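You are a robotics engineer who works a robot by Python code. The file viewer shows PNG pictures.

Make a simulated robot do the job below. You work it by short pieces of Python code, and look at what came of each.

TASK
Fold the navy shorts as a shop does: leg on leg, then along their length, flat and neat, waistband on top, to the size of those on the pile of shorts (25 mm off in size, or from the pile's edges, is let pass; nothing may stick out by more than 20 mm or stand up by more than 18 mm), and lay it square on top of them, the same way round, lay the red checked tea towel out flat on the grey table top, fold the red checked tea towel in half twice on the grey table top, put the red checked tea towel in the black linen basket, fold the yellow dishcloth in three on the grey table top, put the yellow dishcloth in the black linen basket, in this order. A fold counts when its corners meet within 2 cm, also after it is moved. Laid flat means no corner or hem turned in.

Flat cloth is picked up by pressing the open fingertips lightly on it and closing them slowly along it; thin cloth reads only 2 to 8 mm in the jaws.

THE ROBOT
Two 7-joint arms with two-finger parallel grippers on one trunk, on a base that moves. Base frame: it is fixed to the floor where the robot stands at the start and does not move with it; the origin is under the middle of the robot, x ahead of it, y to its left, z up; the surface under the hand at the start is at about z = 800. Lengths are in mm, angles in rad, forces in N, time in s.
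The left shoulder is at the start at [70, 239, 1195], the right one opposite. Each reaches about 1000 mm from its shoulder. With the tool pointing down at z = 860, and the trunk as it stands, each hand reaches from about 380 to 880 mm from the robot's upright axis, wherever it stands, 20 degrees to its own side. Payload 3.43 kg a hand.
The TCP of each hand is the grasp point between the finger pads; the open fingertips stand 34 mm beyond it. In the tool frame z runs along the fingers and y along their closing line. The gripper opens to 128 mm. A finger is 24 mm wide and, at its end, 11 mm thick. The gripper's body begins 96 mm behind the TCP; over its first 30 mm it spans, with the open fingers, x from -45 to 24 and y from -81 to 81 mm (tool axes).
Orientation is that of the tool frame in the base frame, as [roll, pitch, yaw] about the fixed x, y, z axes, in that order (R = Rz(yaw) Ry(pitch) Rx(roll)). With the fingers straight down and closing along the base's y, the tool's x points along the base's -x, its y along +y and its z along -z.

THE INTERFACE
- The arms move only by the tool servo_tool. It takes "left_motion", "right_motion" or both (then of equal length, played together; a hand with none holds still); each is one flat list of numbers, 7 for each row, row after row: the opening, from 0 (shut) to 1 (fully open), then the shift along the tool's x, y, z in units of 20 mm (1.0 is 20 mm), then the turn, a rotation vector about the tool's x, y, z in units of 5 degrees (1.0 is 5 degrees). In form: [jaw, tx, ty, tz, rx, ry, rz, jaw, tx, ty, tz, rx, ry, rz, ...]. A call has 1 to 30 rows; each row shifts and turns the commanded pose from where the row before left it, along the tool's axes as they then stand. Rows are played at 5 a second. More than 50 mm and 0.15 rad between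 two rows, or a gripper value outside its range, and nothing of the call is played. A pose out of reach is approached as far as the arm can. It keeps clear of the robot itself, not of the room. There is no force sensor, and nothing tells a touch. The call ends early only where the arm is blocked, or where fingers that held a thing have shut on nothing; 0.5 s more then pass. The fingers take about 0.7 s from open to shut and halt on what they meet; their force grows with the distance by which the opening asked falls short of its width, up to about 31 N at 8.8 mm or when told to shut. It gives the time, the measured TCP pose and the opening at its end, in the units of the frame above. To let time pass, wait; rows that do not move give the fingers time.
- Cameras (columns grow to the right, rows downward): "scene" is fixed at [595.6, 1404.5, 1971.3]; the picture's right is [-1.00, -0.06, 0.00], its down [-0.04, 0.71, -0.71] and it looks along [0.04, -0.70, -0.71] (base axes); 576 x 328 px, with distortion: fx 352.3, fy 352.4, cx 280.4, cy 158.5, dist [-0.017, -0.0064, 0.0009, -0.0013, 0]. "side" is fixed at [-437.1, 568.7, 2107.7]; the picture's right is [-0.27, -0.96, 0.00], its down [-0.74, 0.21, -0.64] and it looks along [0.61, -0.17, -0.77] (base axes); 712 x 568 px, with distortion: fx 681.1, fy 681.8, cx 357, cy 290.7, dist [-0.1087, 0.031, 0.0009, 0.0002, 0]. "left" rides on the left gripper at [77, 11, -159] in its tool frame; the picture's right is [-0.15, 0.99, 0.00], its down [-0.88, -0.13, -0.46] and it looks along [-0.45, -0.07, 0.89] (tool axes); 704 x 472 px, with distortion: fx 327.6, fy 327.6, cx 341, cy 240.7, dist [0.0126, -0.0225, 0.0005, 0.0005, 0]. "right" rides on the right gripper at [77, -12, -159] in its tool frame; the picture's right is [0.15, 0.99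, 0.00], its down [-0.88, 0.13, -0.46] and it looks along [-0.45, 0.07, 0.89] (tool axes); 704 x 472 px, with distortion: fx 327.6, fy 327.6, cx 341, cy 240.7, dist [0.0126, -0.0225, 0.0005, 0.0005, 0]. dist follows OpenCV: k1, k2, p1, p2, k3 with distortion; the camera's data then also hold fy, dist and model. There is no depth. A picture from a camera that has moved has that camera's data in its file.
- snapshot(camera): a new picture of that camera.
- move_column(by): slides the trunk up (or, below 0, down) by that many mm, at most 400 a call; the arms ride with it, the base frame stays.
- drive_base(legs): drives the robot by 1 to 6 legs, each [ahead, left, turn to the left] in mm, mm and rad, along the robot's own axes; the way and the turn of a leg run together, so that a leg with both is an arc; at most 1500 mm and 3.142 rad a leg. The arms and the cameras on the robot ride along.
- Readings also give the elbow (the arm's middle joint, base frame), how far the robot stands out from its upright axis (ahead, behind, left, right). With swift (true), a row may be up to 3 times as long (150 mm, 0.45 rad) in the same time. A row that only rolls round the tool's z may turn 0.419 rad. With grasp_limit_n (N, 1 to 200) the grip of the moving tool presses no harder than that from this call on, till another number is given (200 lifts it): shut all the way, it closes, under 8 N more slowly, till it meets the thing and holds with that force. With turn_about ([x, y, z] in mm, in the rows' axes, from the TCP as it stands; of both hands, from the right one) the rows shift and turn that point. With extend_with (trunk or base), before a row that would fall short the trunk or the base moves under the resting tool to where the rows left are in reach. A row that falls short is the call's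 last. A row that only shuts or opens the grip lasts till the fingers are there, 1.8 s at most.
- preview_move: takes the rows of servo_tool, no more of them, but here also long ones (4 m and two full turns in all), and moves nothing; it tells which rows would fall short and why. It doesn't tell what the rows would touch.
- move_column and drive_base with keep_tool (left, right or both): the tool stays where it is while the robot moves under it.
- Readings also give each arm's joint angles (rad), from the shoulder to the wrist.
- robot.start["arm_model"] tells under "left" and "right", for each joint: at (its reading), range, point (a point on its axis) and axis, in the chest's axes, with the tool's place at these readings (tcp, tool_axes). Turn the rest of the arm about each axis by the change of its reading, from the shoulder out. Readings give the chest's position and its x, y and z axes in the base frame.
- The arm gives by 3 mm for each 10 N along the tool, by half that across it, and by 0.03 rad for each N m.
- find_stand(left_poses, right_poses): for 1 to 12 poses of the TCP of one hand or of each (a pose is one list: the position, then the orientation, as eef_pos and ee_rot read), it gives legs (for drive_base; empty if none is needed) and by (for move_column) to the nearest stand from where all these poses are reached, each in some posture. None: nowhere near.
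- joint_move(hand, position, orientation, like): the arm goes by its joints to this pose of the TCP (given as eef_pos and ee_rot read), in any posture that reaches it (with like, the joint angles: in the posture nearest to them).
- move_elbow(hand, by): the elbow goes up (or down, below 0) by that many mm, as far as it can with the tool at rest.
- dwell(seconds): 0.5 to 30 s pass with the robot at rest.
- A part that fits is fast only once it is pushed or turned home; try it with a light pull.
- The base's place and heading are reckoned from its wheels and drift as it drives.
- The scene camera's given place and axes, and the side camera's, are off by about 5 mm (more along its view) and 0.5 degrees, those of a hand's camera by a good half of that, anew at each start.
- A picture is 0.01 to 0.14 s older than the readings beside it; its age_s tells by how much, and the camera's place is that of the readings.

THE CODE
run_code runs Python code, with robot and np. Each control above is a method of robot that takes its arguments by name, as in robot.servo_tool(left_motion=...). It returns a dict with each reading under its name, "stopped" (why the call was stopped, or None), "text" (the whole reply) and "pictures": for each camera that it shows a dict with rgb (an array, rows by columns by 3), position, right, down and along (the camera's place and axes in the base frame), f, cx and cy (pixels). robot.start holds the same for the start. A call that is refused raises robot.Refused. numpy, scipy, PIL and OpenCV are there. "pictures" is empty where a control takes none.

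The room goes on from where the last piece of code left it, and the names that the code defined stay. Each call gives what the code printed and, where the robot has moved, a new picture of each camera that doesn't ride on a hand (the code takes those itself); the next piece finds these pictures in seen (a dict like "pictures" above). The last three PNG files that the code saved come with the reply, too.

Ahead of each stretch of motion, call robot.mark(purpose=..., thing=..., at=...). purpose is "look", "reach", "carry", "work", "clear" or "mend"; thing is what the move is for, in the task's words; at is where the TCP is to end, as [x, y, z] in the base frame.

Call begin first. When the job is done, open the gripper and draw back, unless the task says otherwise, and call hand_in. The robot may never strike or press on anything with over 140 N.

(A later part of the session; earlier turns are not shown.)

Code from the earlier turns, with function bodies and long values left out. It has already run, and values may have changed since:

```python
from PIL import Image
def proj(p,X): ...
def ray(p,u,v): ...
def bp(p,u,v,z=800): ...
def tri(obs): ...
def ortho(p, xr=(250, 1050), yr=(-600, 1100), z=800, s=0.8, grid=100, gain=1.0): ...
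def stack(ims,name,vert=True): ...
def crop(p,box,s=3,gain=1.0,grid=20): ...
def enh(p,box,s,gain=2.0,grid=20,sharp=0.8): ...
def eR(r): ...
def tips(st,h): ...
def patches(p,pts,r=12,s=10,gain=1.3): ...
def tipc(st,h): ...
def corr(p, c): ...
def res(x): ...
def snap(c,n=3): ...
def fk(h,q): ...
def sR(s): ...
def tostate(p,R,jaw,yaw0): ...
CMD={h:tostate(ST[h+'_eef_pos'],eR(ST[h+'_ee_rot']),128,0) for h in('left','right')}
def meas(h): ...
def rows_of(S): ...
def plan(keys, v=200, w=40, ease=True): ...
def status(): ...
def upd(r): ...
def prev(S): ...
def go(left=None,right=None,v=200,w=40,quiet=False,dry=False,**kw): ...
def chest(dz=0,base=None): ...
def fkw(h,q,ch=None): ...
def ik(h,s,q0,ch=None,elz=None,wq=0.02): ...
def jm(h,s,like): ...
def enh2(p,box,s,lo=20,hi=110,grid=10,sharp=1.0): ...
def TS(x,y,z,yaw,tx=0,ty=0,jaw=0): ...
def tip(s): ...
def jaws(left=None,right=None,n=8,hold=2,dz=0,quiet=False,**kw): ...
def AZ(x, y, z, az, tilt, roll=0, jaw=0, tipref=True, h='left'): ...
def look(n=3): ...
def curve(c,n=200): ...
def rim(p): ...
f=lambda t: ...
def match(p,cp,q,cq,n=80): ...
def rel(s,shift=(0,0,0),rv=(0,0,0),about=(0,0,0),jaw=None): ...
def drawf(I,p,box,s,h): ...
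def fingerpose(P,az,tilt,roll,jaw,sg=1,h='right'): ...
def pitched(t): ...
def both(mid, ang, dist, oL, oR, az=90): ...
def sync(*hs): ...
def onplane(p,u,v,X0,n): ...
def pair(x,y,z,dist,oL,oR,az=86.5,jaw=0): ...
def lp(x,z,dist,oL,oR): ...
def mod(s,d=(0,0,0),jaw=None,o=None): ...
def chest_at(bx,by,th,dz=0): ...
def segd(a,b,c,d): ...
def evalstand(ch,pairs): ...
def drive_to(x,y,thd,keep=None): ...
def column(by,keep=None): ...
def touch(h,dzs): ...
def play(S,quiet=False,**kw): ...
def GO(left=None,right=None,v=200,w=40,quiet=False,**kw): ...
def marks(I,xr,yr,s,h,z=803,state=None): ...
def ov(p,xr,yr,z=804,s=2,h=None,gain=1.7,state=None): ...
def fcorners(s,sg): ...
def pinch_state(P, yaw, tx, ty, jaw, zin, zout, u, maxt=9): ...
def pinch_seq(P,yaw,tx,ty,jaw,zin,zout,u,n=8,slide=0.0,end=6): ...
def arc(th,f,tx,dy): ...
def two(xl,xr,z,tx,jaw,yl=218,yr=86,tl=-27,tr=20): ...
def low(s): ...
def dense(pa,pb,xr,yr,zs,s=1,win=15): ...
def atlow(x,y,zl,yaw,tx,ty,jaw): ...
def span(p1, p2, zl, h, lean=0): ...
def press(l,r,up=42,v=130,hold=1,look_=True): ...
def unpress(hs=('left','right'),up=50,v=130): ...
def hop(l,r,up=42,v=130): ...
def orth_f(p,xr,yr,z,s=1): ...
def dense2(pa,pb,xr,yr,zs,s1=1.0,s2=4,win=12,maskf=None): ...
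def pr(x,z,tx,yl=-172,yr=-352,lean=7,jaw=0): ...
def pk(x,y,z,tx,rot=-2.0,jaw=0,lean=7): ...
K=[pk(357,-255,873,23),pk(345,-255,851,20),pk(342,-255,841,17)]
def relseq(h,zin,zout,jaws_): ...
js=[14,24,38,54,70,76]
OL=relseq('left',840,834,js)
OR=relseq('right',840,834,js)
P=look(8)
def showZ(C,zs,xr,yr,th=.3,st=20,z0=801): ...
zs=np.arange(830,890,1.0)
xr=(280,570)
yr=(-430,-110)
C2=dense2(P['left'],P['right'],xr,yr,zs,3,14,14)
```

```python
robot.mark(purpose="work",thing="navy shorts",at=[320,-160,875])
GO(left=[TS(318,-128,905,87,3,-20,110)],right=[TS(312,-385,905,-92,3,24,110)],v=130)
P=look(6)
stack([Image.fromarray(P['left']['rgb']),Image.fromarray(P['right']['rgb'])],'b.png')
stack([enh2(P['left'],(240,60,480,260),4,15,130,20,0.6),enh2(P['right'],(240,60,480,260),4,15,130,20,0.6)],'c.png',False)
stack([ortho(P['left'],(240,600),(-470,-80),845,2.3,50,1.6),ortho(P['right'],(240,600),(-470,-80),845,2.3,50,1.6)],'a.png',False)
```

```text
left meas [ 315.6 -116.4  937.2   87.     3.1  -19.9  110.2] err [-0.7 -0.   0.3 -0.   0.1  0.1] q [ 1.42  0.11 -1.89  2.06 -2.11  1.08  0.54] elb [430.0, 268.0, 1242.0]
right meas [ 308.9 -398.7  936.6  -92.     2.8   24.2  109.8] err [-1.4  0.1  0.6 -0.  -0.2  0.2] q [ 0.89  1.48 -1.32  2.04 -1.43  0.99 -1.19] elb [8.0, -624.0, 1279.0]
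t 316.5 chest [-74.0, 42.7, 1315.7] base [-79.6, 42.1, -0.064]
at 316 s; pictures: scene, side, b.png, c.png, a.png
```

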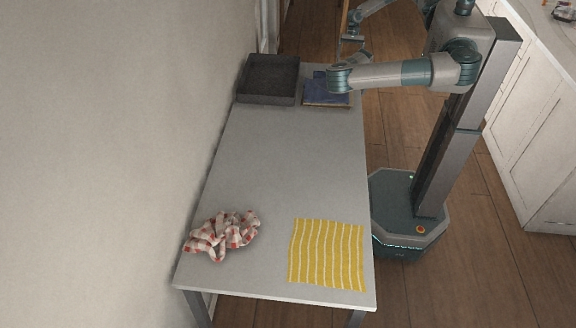

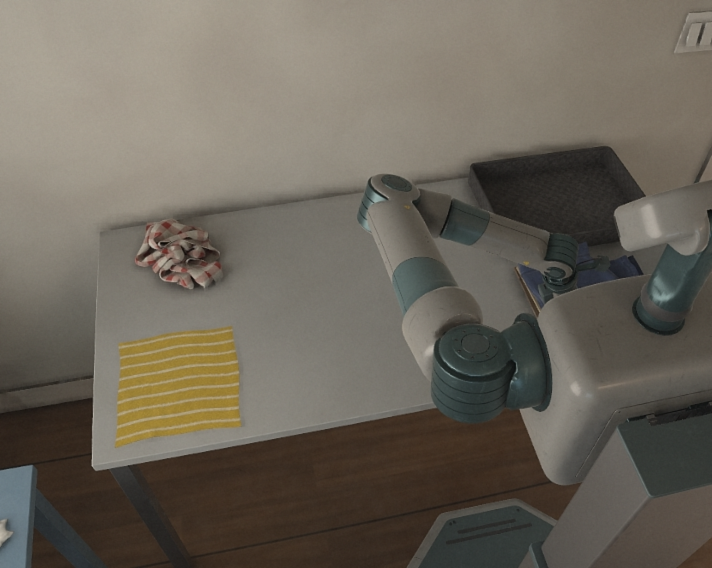

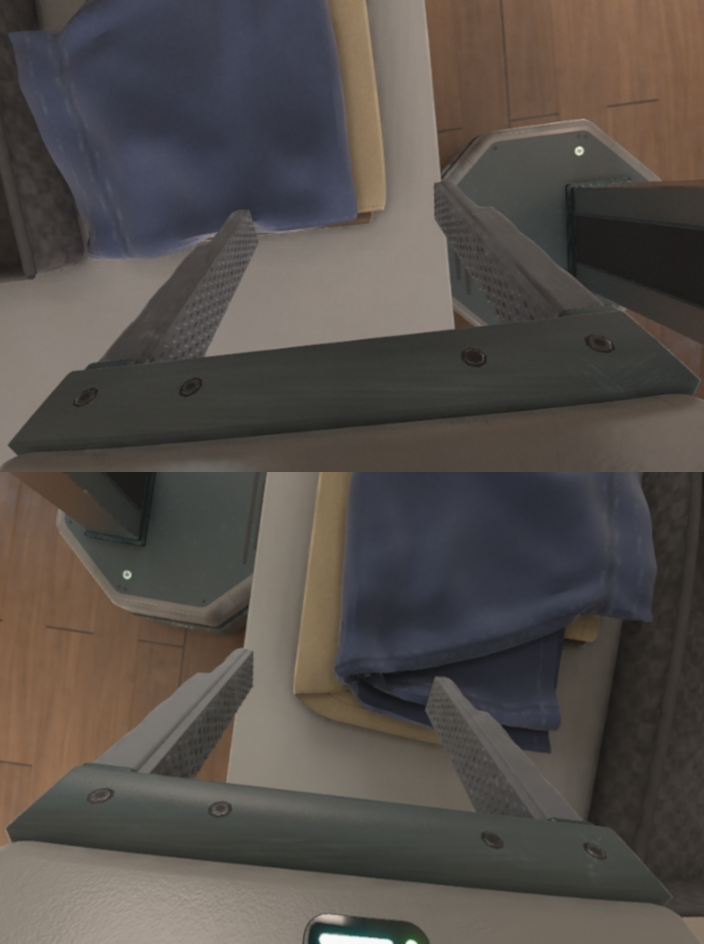

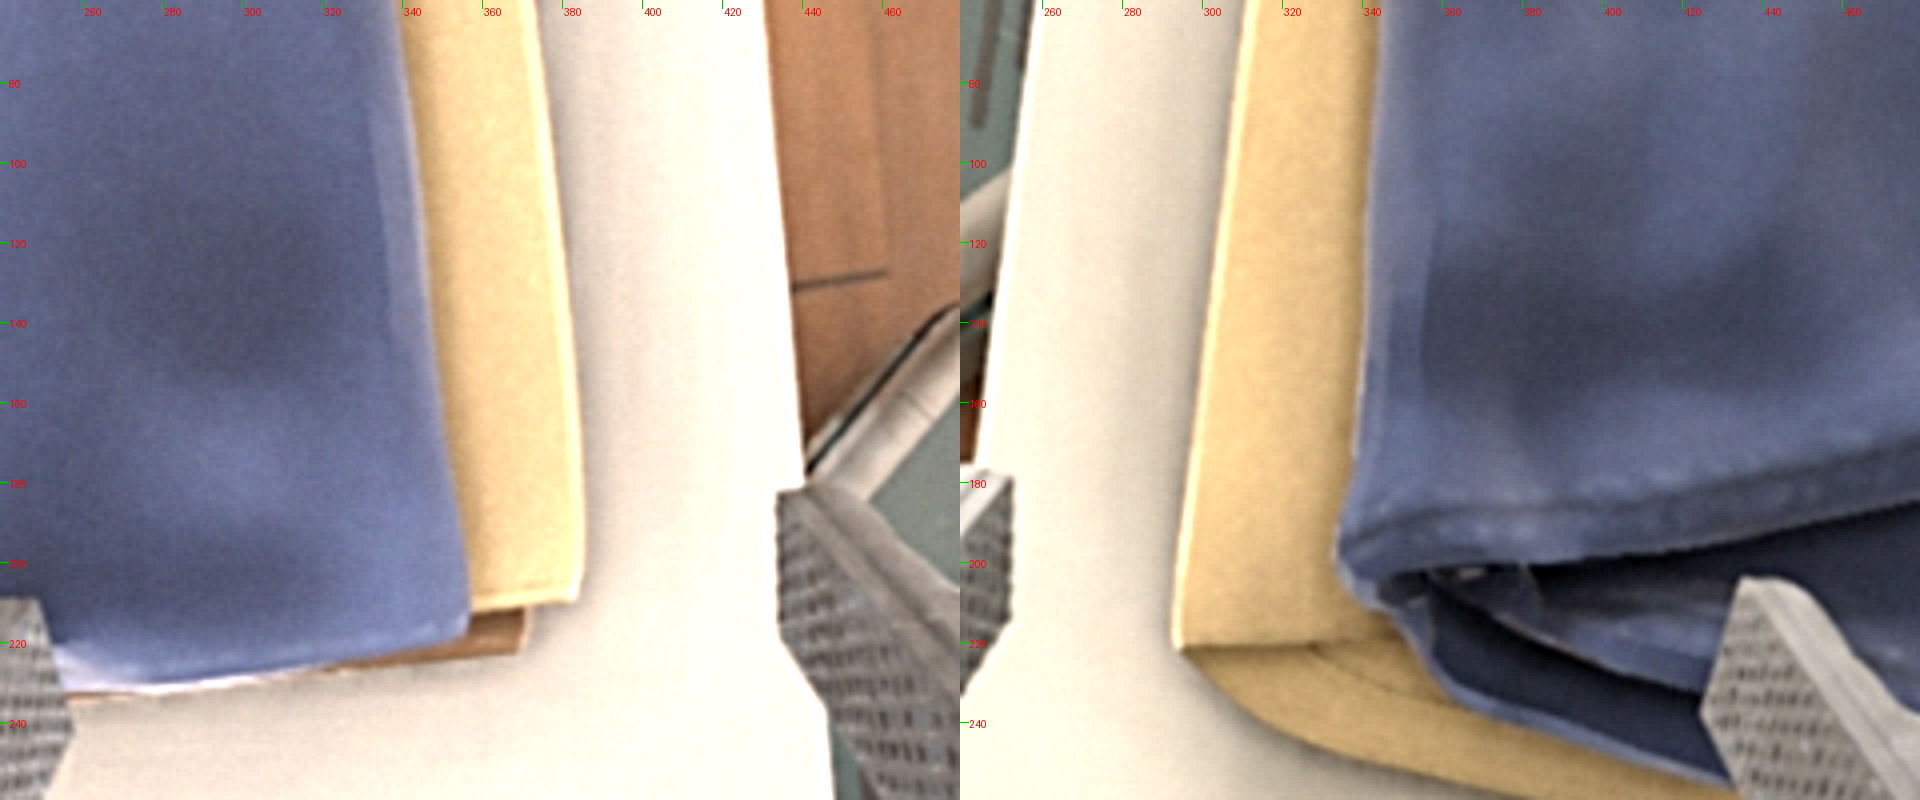

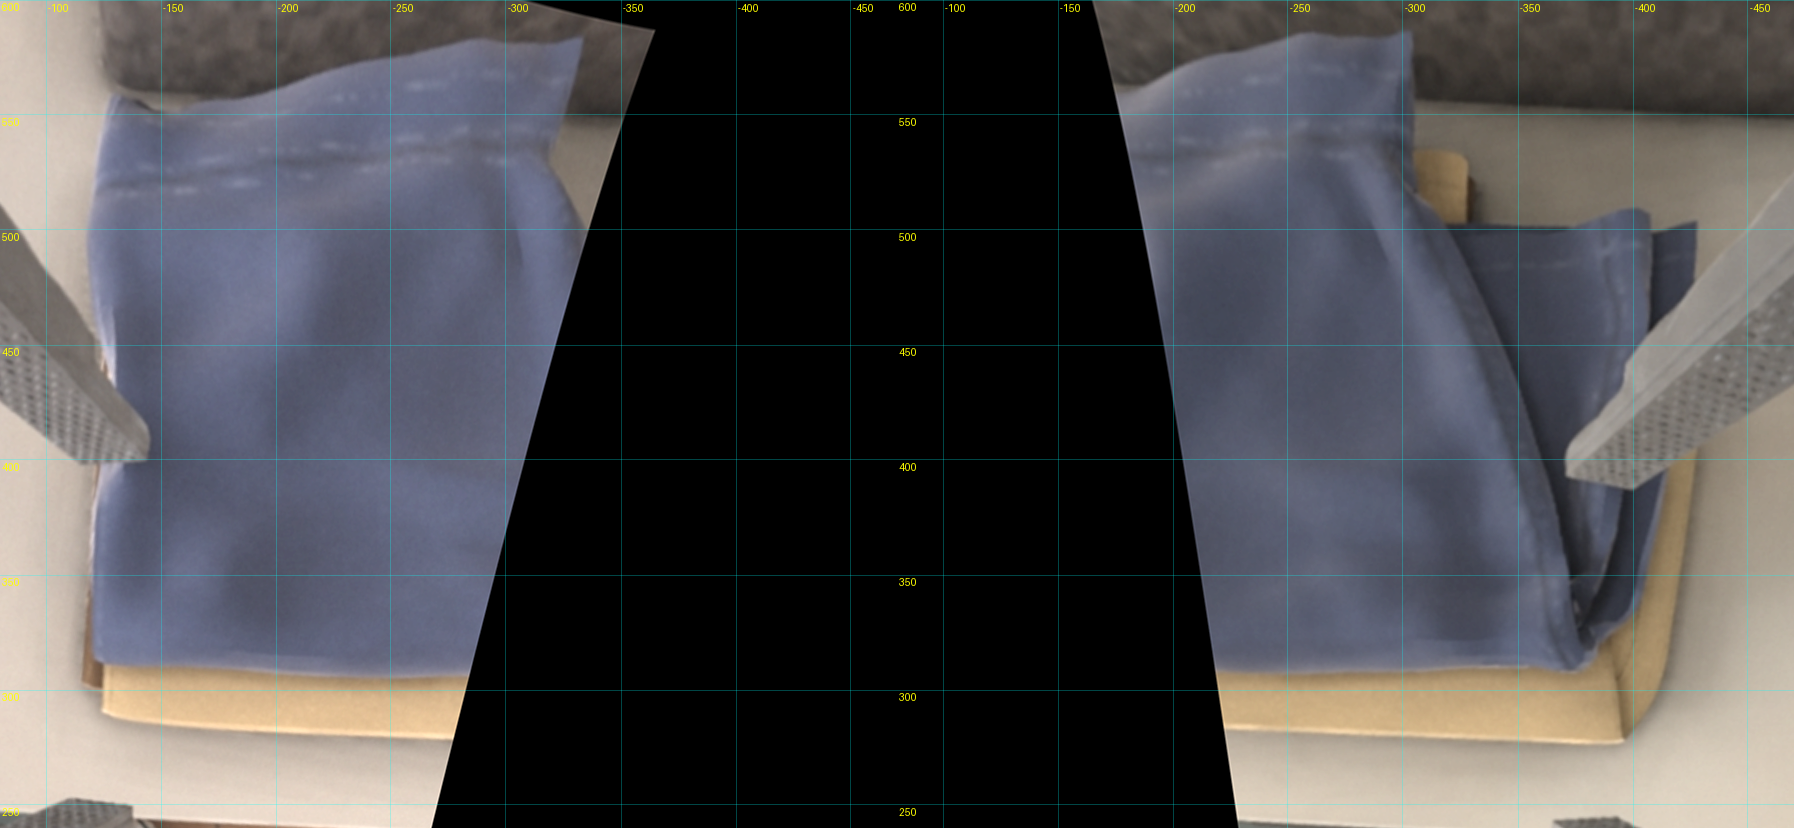

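```python
GO(left=[TS(320,-150,890,87,0,-10,10)]*2,right=[TS(410,-420,900,-92,0,38,90),TS(505,-425,890,-92,0,50,110)],v=170)
P=look(6)
stack([Image.fromarray(P['right']['rgb'])],'b.png')
stack([enh2(P['right'],(240,0,480,200),6,10,110,20,0.6)],'c.png',False)
```

```text
left meas [ 320.  -144.1  922.6   87.2    0.2  -10.     9.7] err [ 0.  -0.  -0.9  0.2  0.2  0. ] q [ 1.44 -0.04 -1.89  1.86 -1.88  1.16  0.43] elb [425.0, 206.0, 1250.0]
right meas [ 503.8 -451.1  913.1  -92.2    0.1   50.2  110.2] err [-1.2 -0.1  1.2 -0.2  0.1  0.2] q [ 1.01  0.96 -1.25  0.88 -0.86  1.49 -1.88] elb [191.0, -544.0, 1177.0]
t 319.3 chest [-73.2, 42.2, 1313.9] base [-79.6, 42.1, -0.064]
at 319 s; pictures: scene, side, b.png, c.png
```

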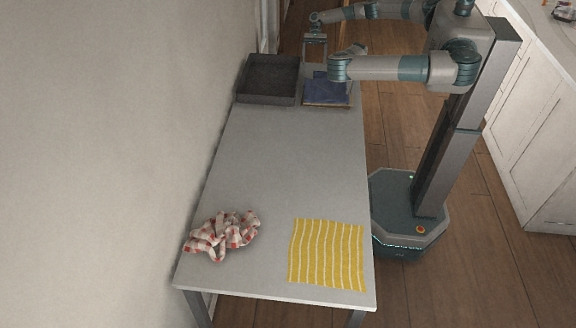

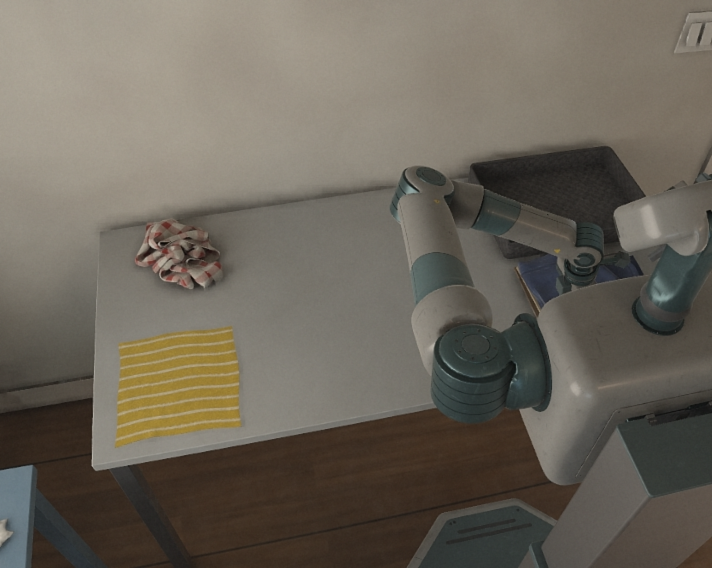

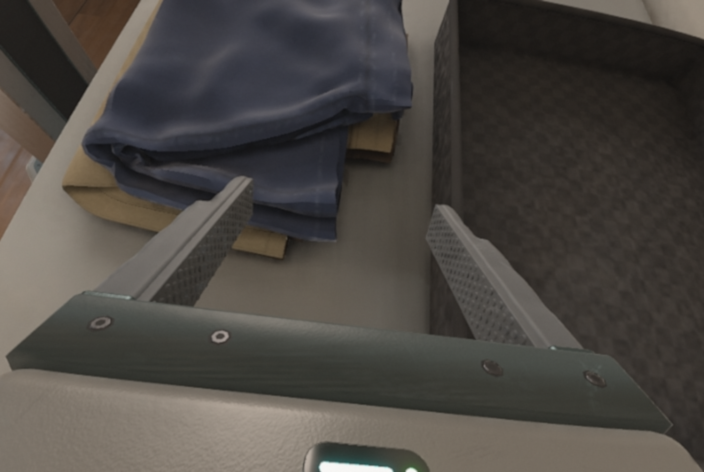

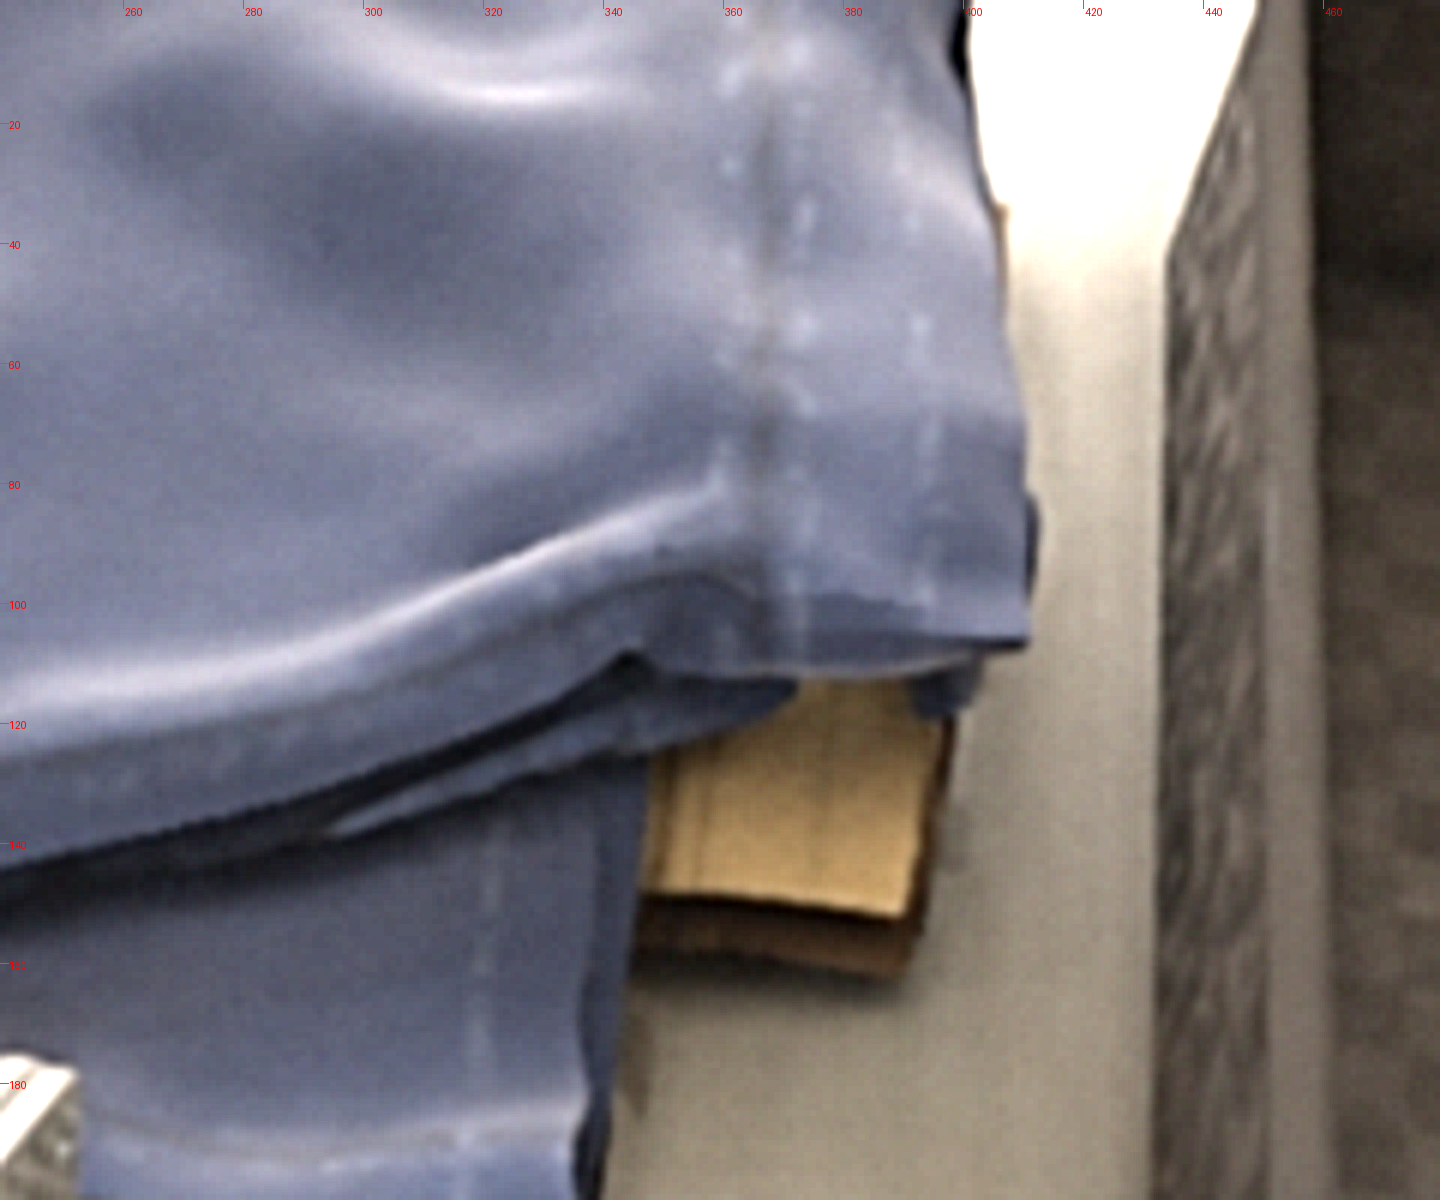

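```python
Ph=P
stack([enh2(P['right'],(50,40,260,240),7,10,110,20,0.6)],'c.png',False)
print(P['right']['position'])
```

```text
[ 494.96 -523.92 1072.92]
at 319 s; pictures: c.png
```

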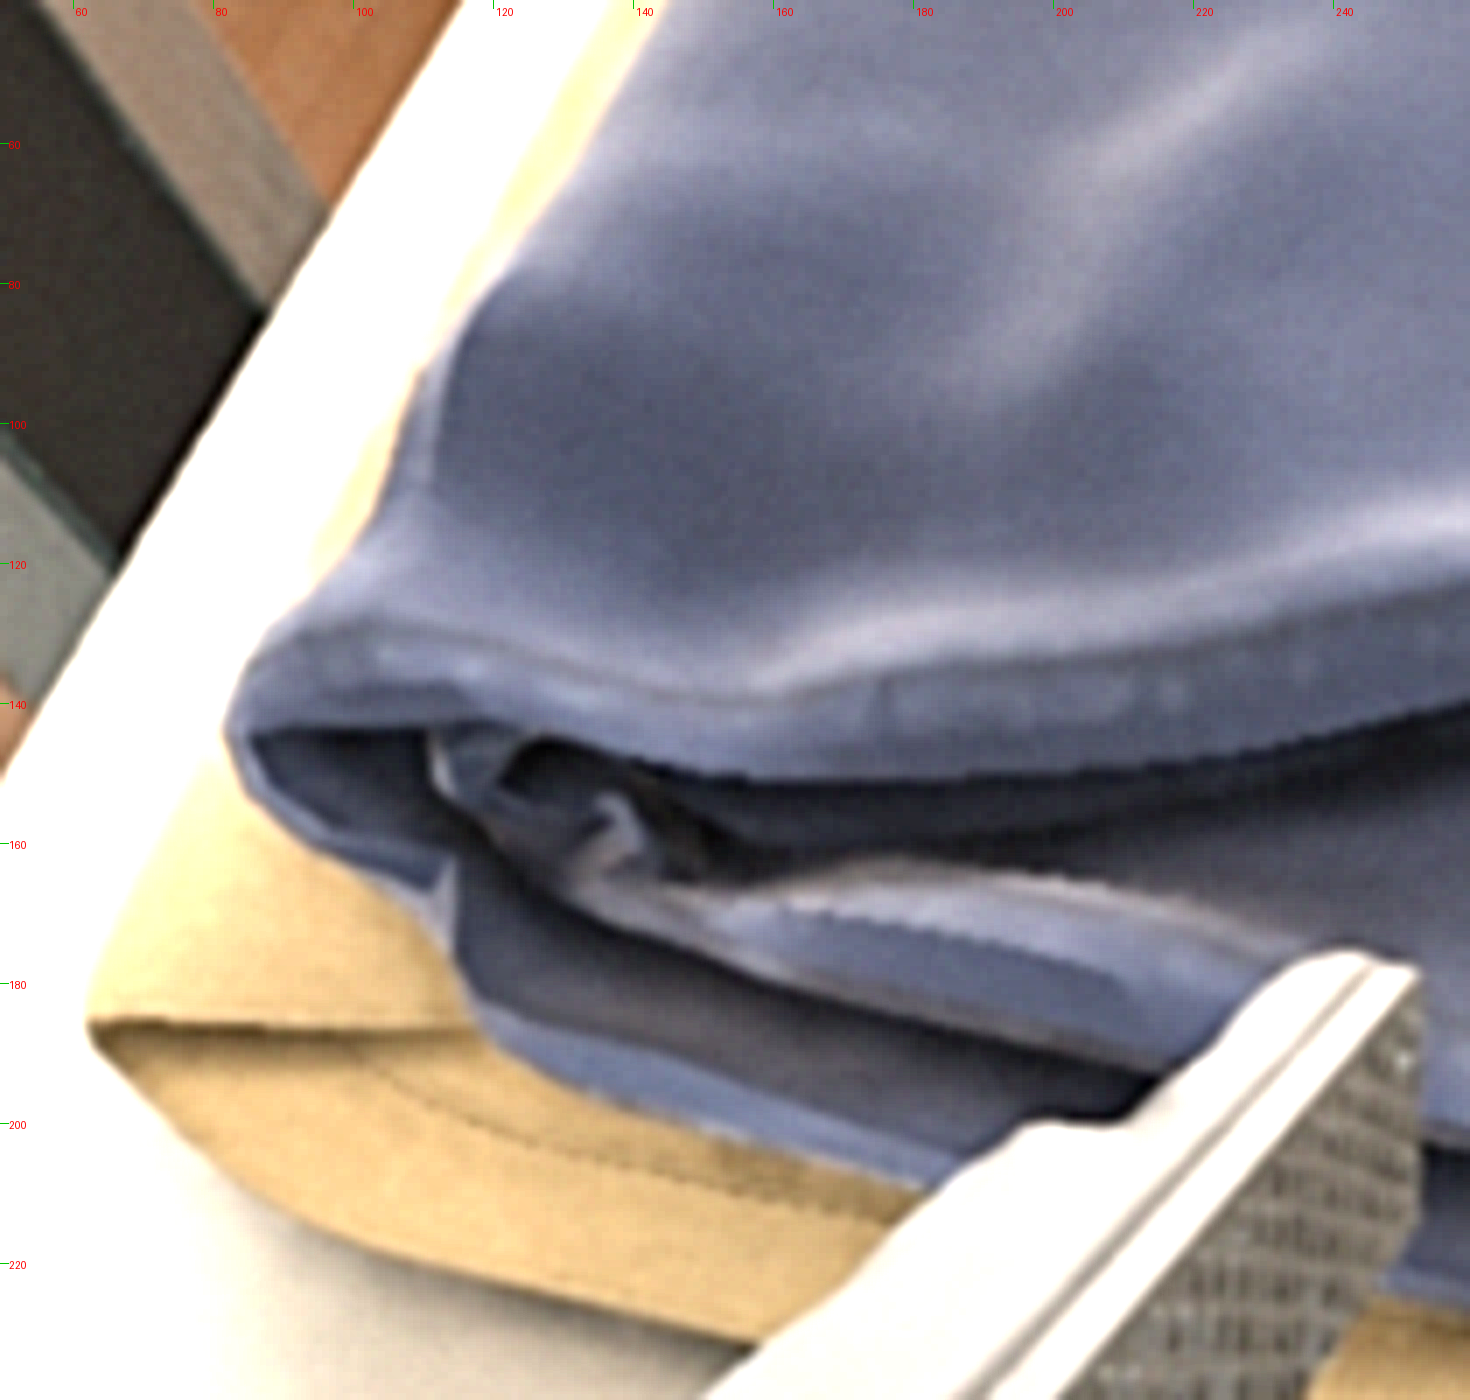

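```python
def hop2(l,r,top=880,v=130,dl=(0,0),dr=(0,0)):
    K={}
    for h,s,d in(('left',l,dl),('right',r,dr)):
        if s is not None:
            c=CMD[h];m=(c+s)/2;m[2]+=max(top,(low(c)+top)/2)-low(m)
            K[h]=[mod(c,(0,0,max(0,top-10-low(c)))),m,mod(s,(d[0],d[1],top-12-low(s))),s]
    GO(**K,v=v,w=70,quiet=True)
    print('pressed',{h:float(round(low(meas(h)),1)) for h in K})
nose=lambda h,x,y,z=834.5,lean=8: atlow(x,y,z,(88 if h=='left' else -92),0,(-lean if h=='left' else lean),8)
hop2(nose('left',319,-142),span((476,-300),(536,-292),833,'right',8),top=884,dl=(4,0))
P=look(4)
stack([Image.fromarray(P['left']['rgb']),Image.fromarray(P['right']['rgb'])],'b.png')
```

```text
pressed {'left': 838.2, 'right': 839.8}
at 322 s; pictures: scene, side, b.png
```

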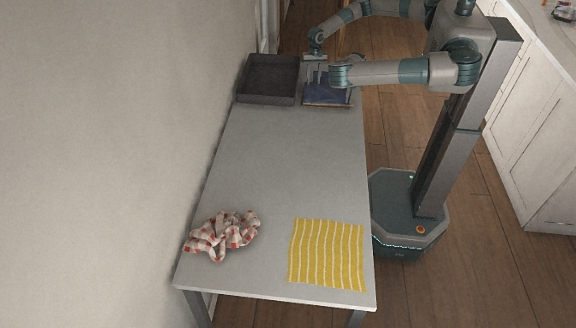

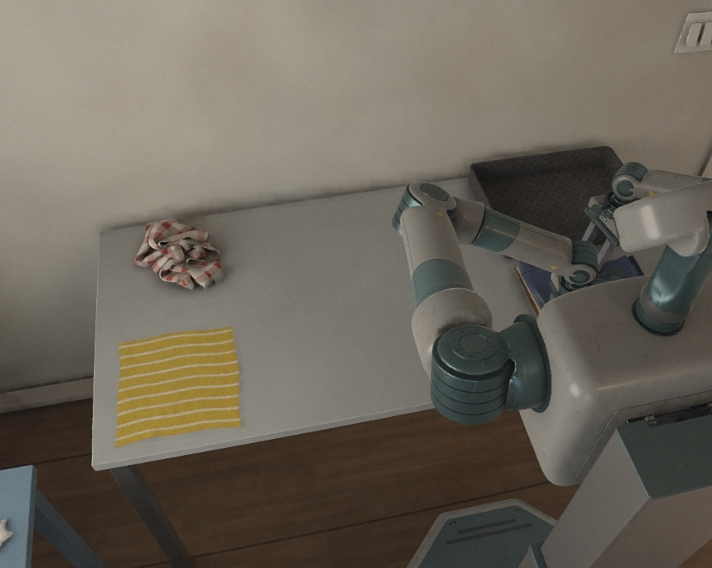

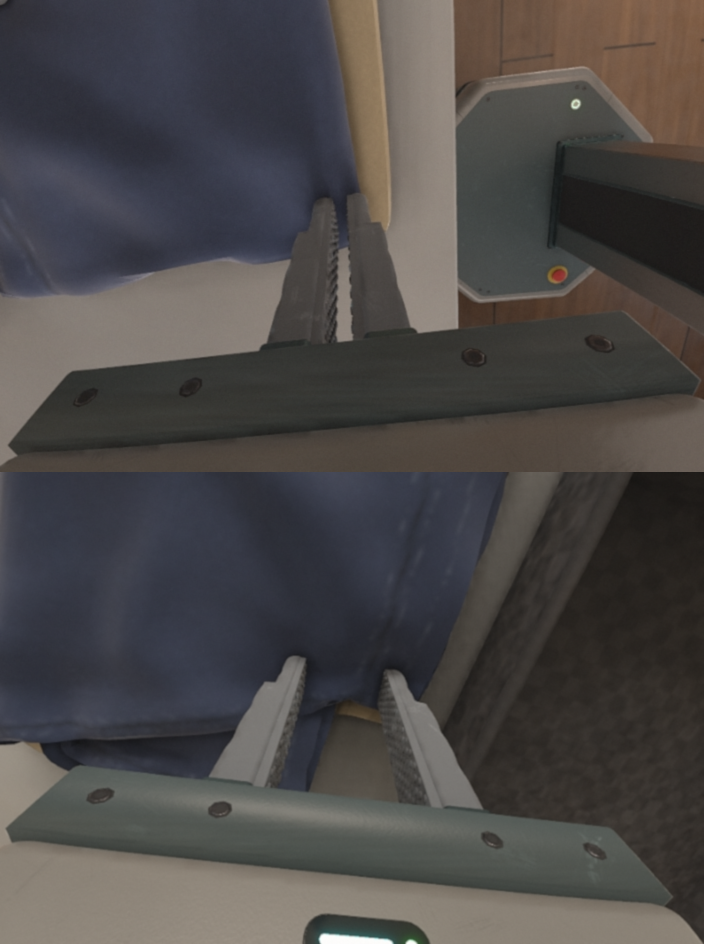

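```python
hop2(nose('left',317,-192,836),span((470,-250),(537,-245),836,'right',8),top=884,dl=(4,0))
hop2(nose('left',315,-242,836),span((462,-195),(530,-198),836,'right',8),top=884,dl=(4,0))
P=look(4)
stack([Image.fromarray(P['left']['rgb']),Image.fromarray(P['right']['rgb'])],'b.png')
stack([ov(P['left'],(260,600),(-400,-100),845,2.6,'left',1.7),ov(P['right'],(260,600),(-400,-100),845,2.6,'right',1.7)],'a.png',False)
```

```text
pressed {'left': 840.2, 'right': 840.4}
pressed {'left': 839.2, 'right': 840.3}
at 327 s; pictures: scene, side, b.png, a.png
```

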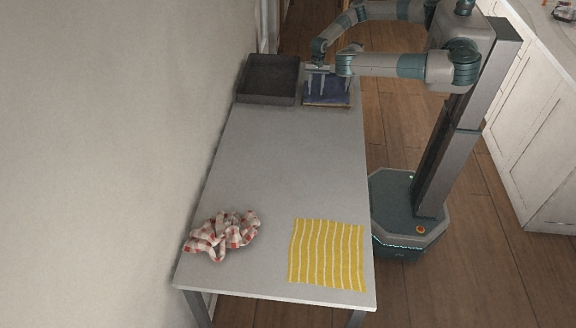

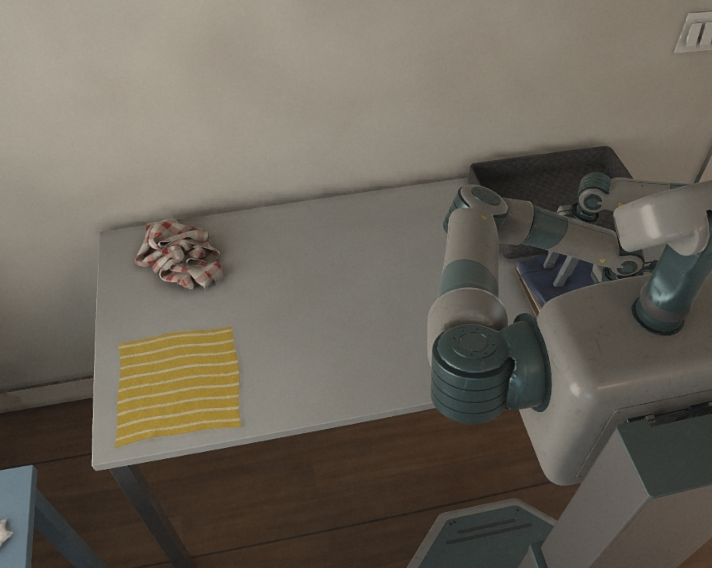

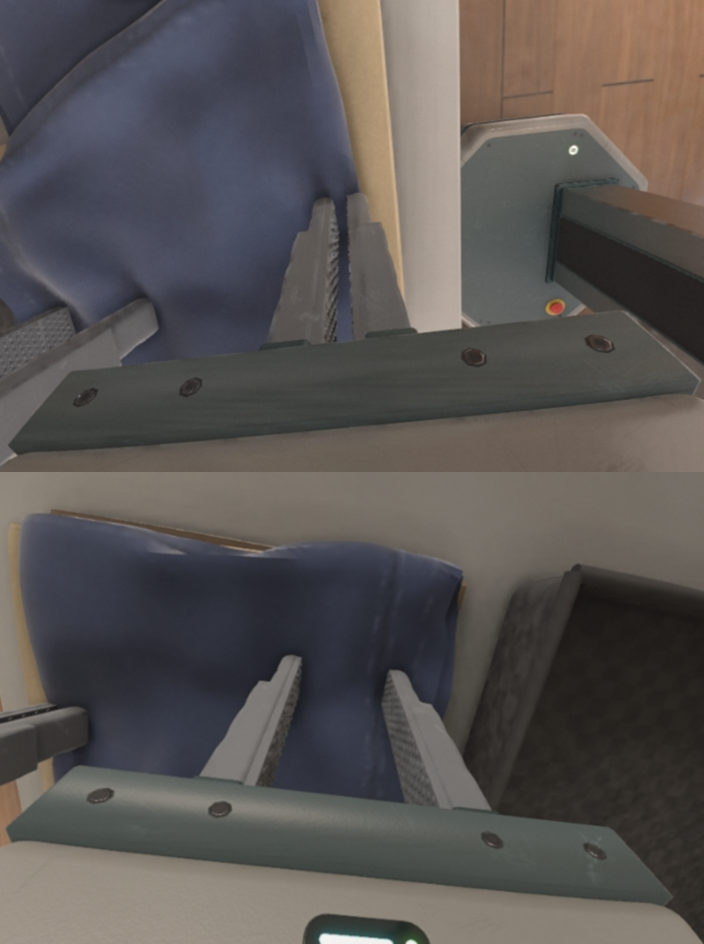

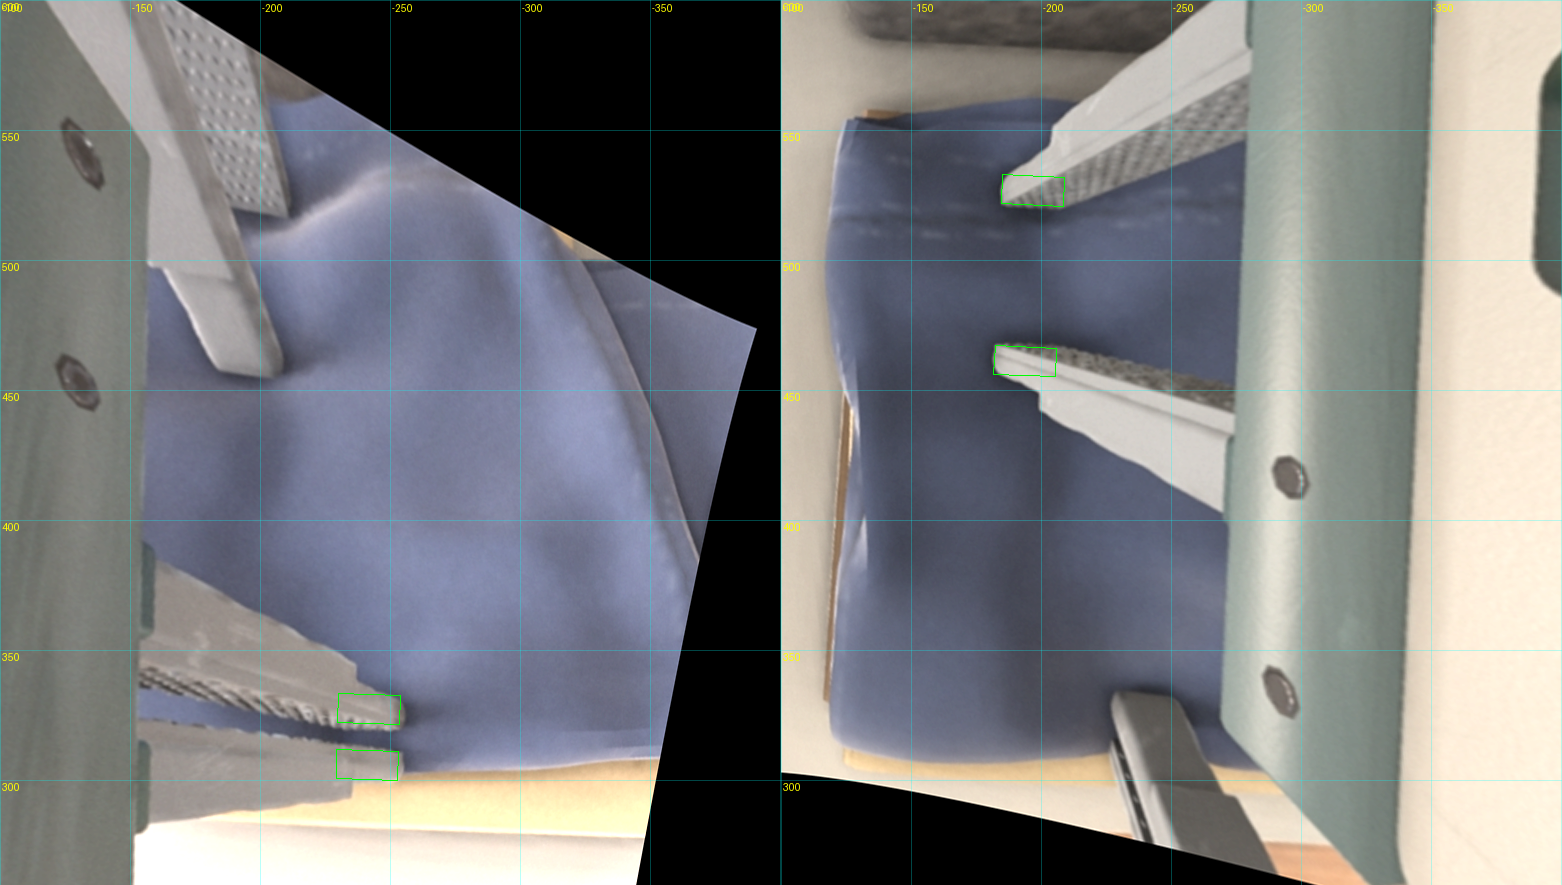

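```python
GO(left=[mod(CMD['left'],(0,0,42)),TS(330,-170,890,88,0,-8,30)],right=[mod(CMD['right'],(0,0,42)),TS(450,-300,892,-92,0,8,30)],v=160,quiet=True)
hop2(span((462,-143),(528,-146),836,'left',8),nose('right',316,-362,836),top=884,dr=(4,0))
hop2(span((385,-143),(425,-143),836,'left',8),nose('right',313,-304,836,16),top=884,dr=(4,0))
GO(left=[mod(CMD['left'],(0,0,42)),atlow(335,-165,890,88,0,-22,70)],right=[mod(CMD['right'],(0,0,42)),atlow(332,-335,890,-92,0,22,70)],v=140)
P=look(6)
stack([Image.fromarray(P['left']['rgb']),Image.fromarray(P['right']['rgb'])],'b.png')
stack([ortho(P['left'],(240,600),(-470,-80),845,2.3,50,1.6),ortho(P['right'],(240,600),(-470,-80),845,2.3,50,1.6)],'a.png',False)
C2=dense2(P['left'],P['right'],xr,yr,zs,3,14,14);showZ(C2,zs,xr,yr,.6,20,831)
```

```text
pressed {'left': 838.1, 'right': 838.9}
pressed {'left': 839.1, 'right': 839.7}
left meas [ 334.6 -151.9  926.4   88.     0.1  -22.    69.8] err [-0.4  0.4 -0.2 -0.   0.1 -0. ] q [ 1.38  0.08 -1.85  1.92 -2.03  1.01  0.42] elb [426.0, 254.0, 1225.0]
right meas [ 330.9 -346.9  926.6  -92.1    0.1   22.1   69.8] err [-1.1  0.8 -0.  -0.1  0.1  0.1] q [ 1.11  1.35 -1.54  2.07 -1.53  1.03 -0.98] elb [64.0, -615.0, 1260.0]
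t 336.1 chest [-73.9, 42.7, 1314.7] base [-79.6, 42.1, -0.064]
560    .    .    .    .    .    .    .    .    .    .    .    .    .    .    .    .
540    .    .    .    .    .    .    .    .    .    .    .    .    .    .    .    .
520    .    .    .    .    .    .    .    .    .    .    .    .    .    .    .    .
500    .    .    .    .    .   17   28   27   26   26    .    .    .    .    .    .
480    .    .    .    .   14   28   26   26   25   25   20    .    .    .    .    .
460    .    .    .    7   27   26   23   24   24   24   23    .    .    .    .    .
440    .    .    .   23   26   25   21   21   22   21   23   13    .    .    .    .
420    .    .    .   24   24   22   20   20   22   20   23   19    .    .    .    .
400    .    .    .   23   23   22   18   17   22   22   22    .    .    .    .    .
380    .    .    .   22   22   20   18   20   23   23   22    .    .    .    .    .
360    .    .    .    .   22   20   21   23   23   23   20    .    .    .    .    .
340    .    .    .    .   25   23   24   24   24   20    .    .    .    .    .    .
320    .    .    .    .   22   23   25   27   27   20    .    .    .    .    .    .
300    .    .    .    .    .    .    .    .    .    .    .    .    .    .    .    .
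    -120 -140 -160 -180 -200 -220 -240 -260 -280 -300 -320 -340 -360 -380 -400 -420
at 336 s; pictures: scene, side, b.png, a.png
```

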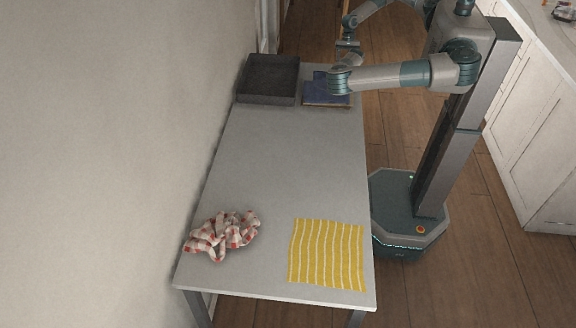

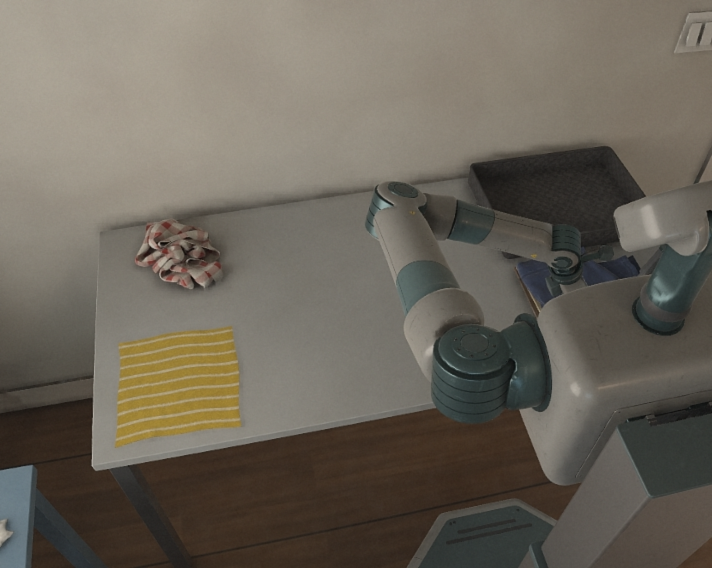

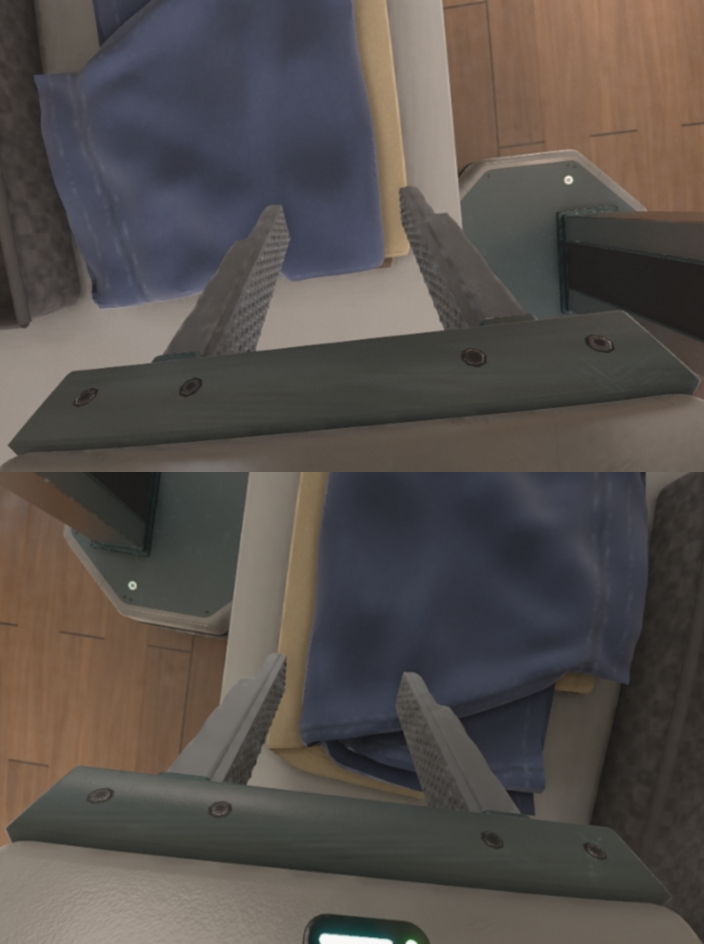

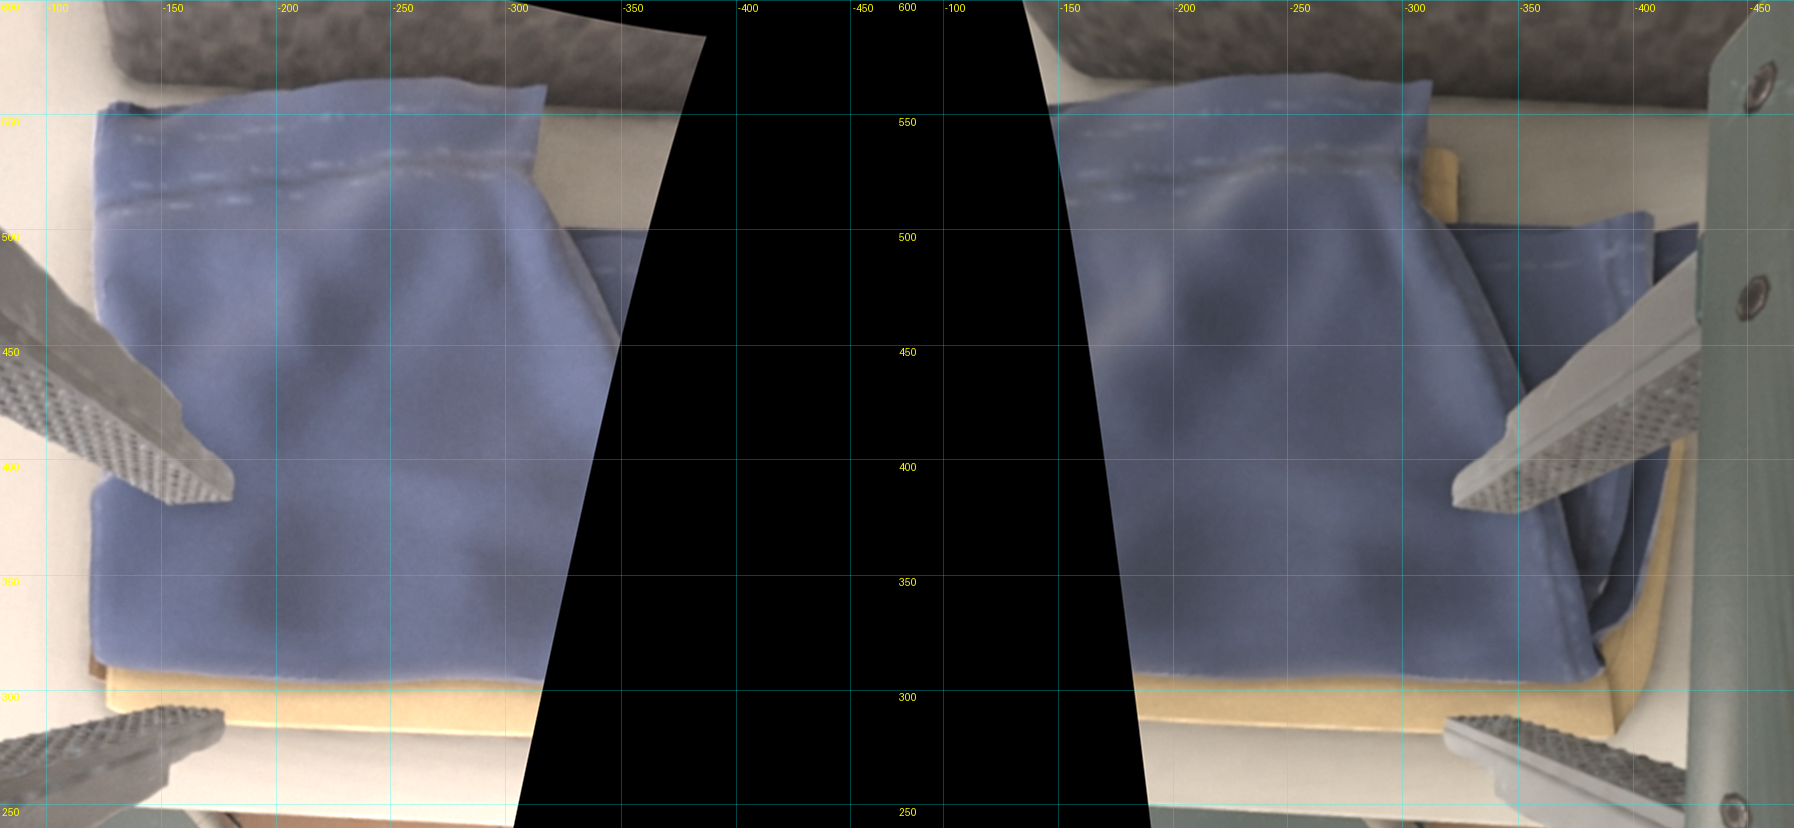

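```python
Pi=P
sl=lambda x,z: atlow(x+3,-160,z,88,0,-8,14)
sr=lambda x,z: atlow(x-1,-338,z,-92,0,8,14)
GO(left=[sl(329,868),sl(328,839.3)],right=[sr(329,868),sr(328,839.3)],v=80,quiet=True);print(low(meas('left')),low(meas('right')))
GO(left=[sl(314,839.3)],right=[sr(309,839.3)],v=25,quiet=True);print(low(meas('left')),low(meas('right')))
GO(left=[sl(314,875),atlow(400,-160,940,88,0,-22,70)],right=[sr(309,875),atlow(400,-350,940,-92,0,22,70)],v=140)
P=look(6)
stack([Image.fromarray(P['left']['rgb']),Image.fromarray(P['right']['rgb'])],'b.png')
stack([ortho(P['left'],(240,600),(-470,-80),845,2.3,50,1.6),ortho(P['right'],(240,600),(-470,-80),845,2.3,50,1.6)],'a.png',False)
C2=dense2(P['left'],P['right'],xr,yr,zs,3,14,14);showZ(C2,zs,xr,yr,.6,20,831)
print(P['left']['position'],P['right']['position'])
```

```text
841.4876452357425 841.9205489959719
841.6150873539887 840.0502760083245
left meas [ 399.4 -146.6  977.2   87.8    0.2  -22.    69.8] err [-0.6  0.7  0.6 -0.2  0.2 -0. ] q [ 1.47  0.12 -1.78  1.82 -1.83  1.01  0.22] elb [433.0, 274.0, 1265.0]
right meas [ 398.1 -363.   977.5  -92.     0.1   22.2   70.2] err [-1.9 -0.3  0.9  0.   0.1  0.2] q [ 1.21  1.27 -1.46  1.91 -1.41  1.19 -1.04] elb [101.0, -606.0, 1264.0]
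t 340.8 chest [-73.8, 42.7, 1316.0] base [-79.6, 42.1, -0.064]
560    .    .    .    .    .    .    .    .    .    .    .    .    .    .    .    .
540    .    .    .    .   17   26   28   28   28    .    .    .    .    .    .    .
520    .    .    .   22   24   26   27   27   27   27    .    .    .    .    .    .
500    .    .    .   22   24   26   27   27   27   27    .    .    .    .    .    .
480    .    .    .   25   26   26   26   27   26   26   26    .    .    .    .    .
460    .    .    .   26   26   26   24   25   25   25   24    .    .    .    .    .
440    .    .    .   27   26   24   22   23   23   24   26   28    .    .    .    .
420    .    .   13   26   24   22   21   21   21   22   26   28    .    .    .    .
400    .    .   12   23   22   21   20   19   20   21   24   25    .    .    .    .
380    .    .    .   23   22   20   18   19   20   22   22   23    .    .    .    .
360    .    .    .   25   24   22   20   21   22   21   23   13    .    .    .    .
340    .    .    .   25   25   24   24   23   23   21   21    .    .    .    .    .
320    .    .    .   18   25   26   26   25   23   21   21    .    .    .    .    .
300    .    .    .    .    .    .    .    .    .    .    .    .    .    .    .    .
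    -120 -140 -160 -180 -200 -220 -240 -260 -280 -300 -320 -340 -360 -380 -400 -420
[ 384.23 -161.83 1148.99] [ 388.87 -351.9  1152.65]
at 341 s; pictures: scene, side, b.png, a.png
```

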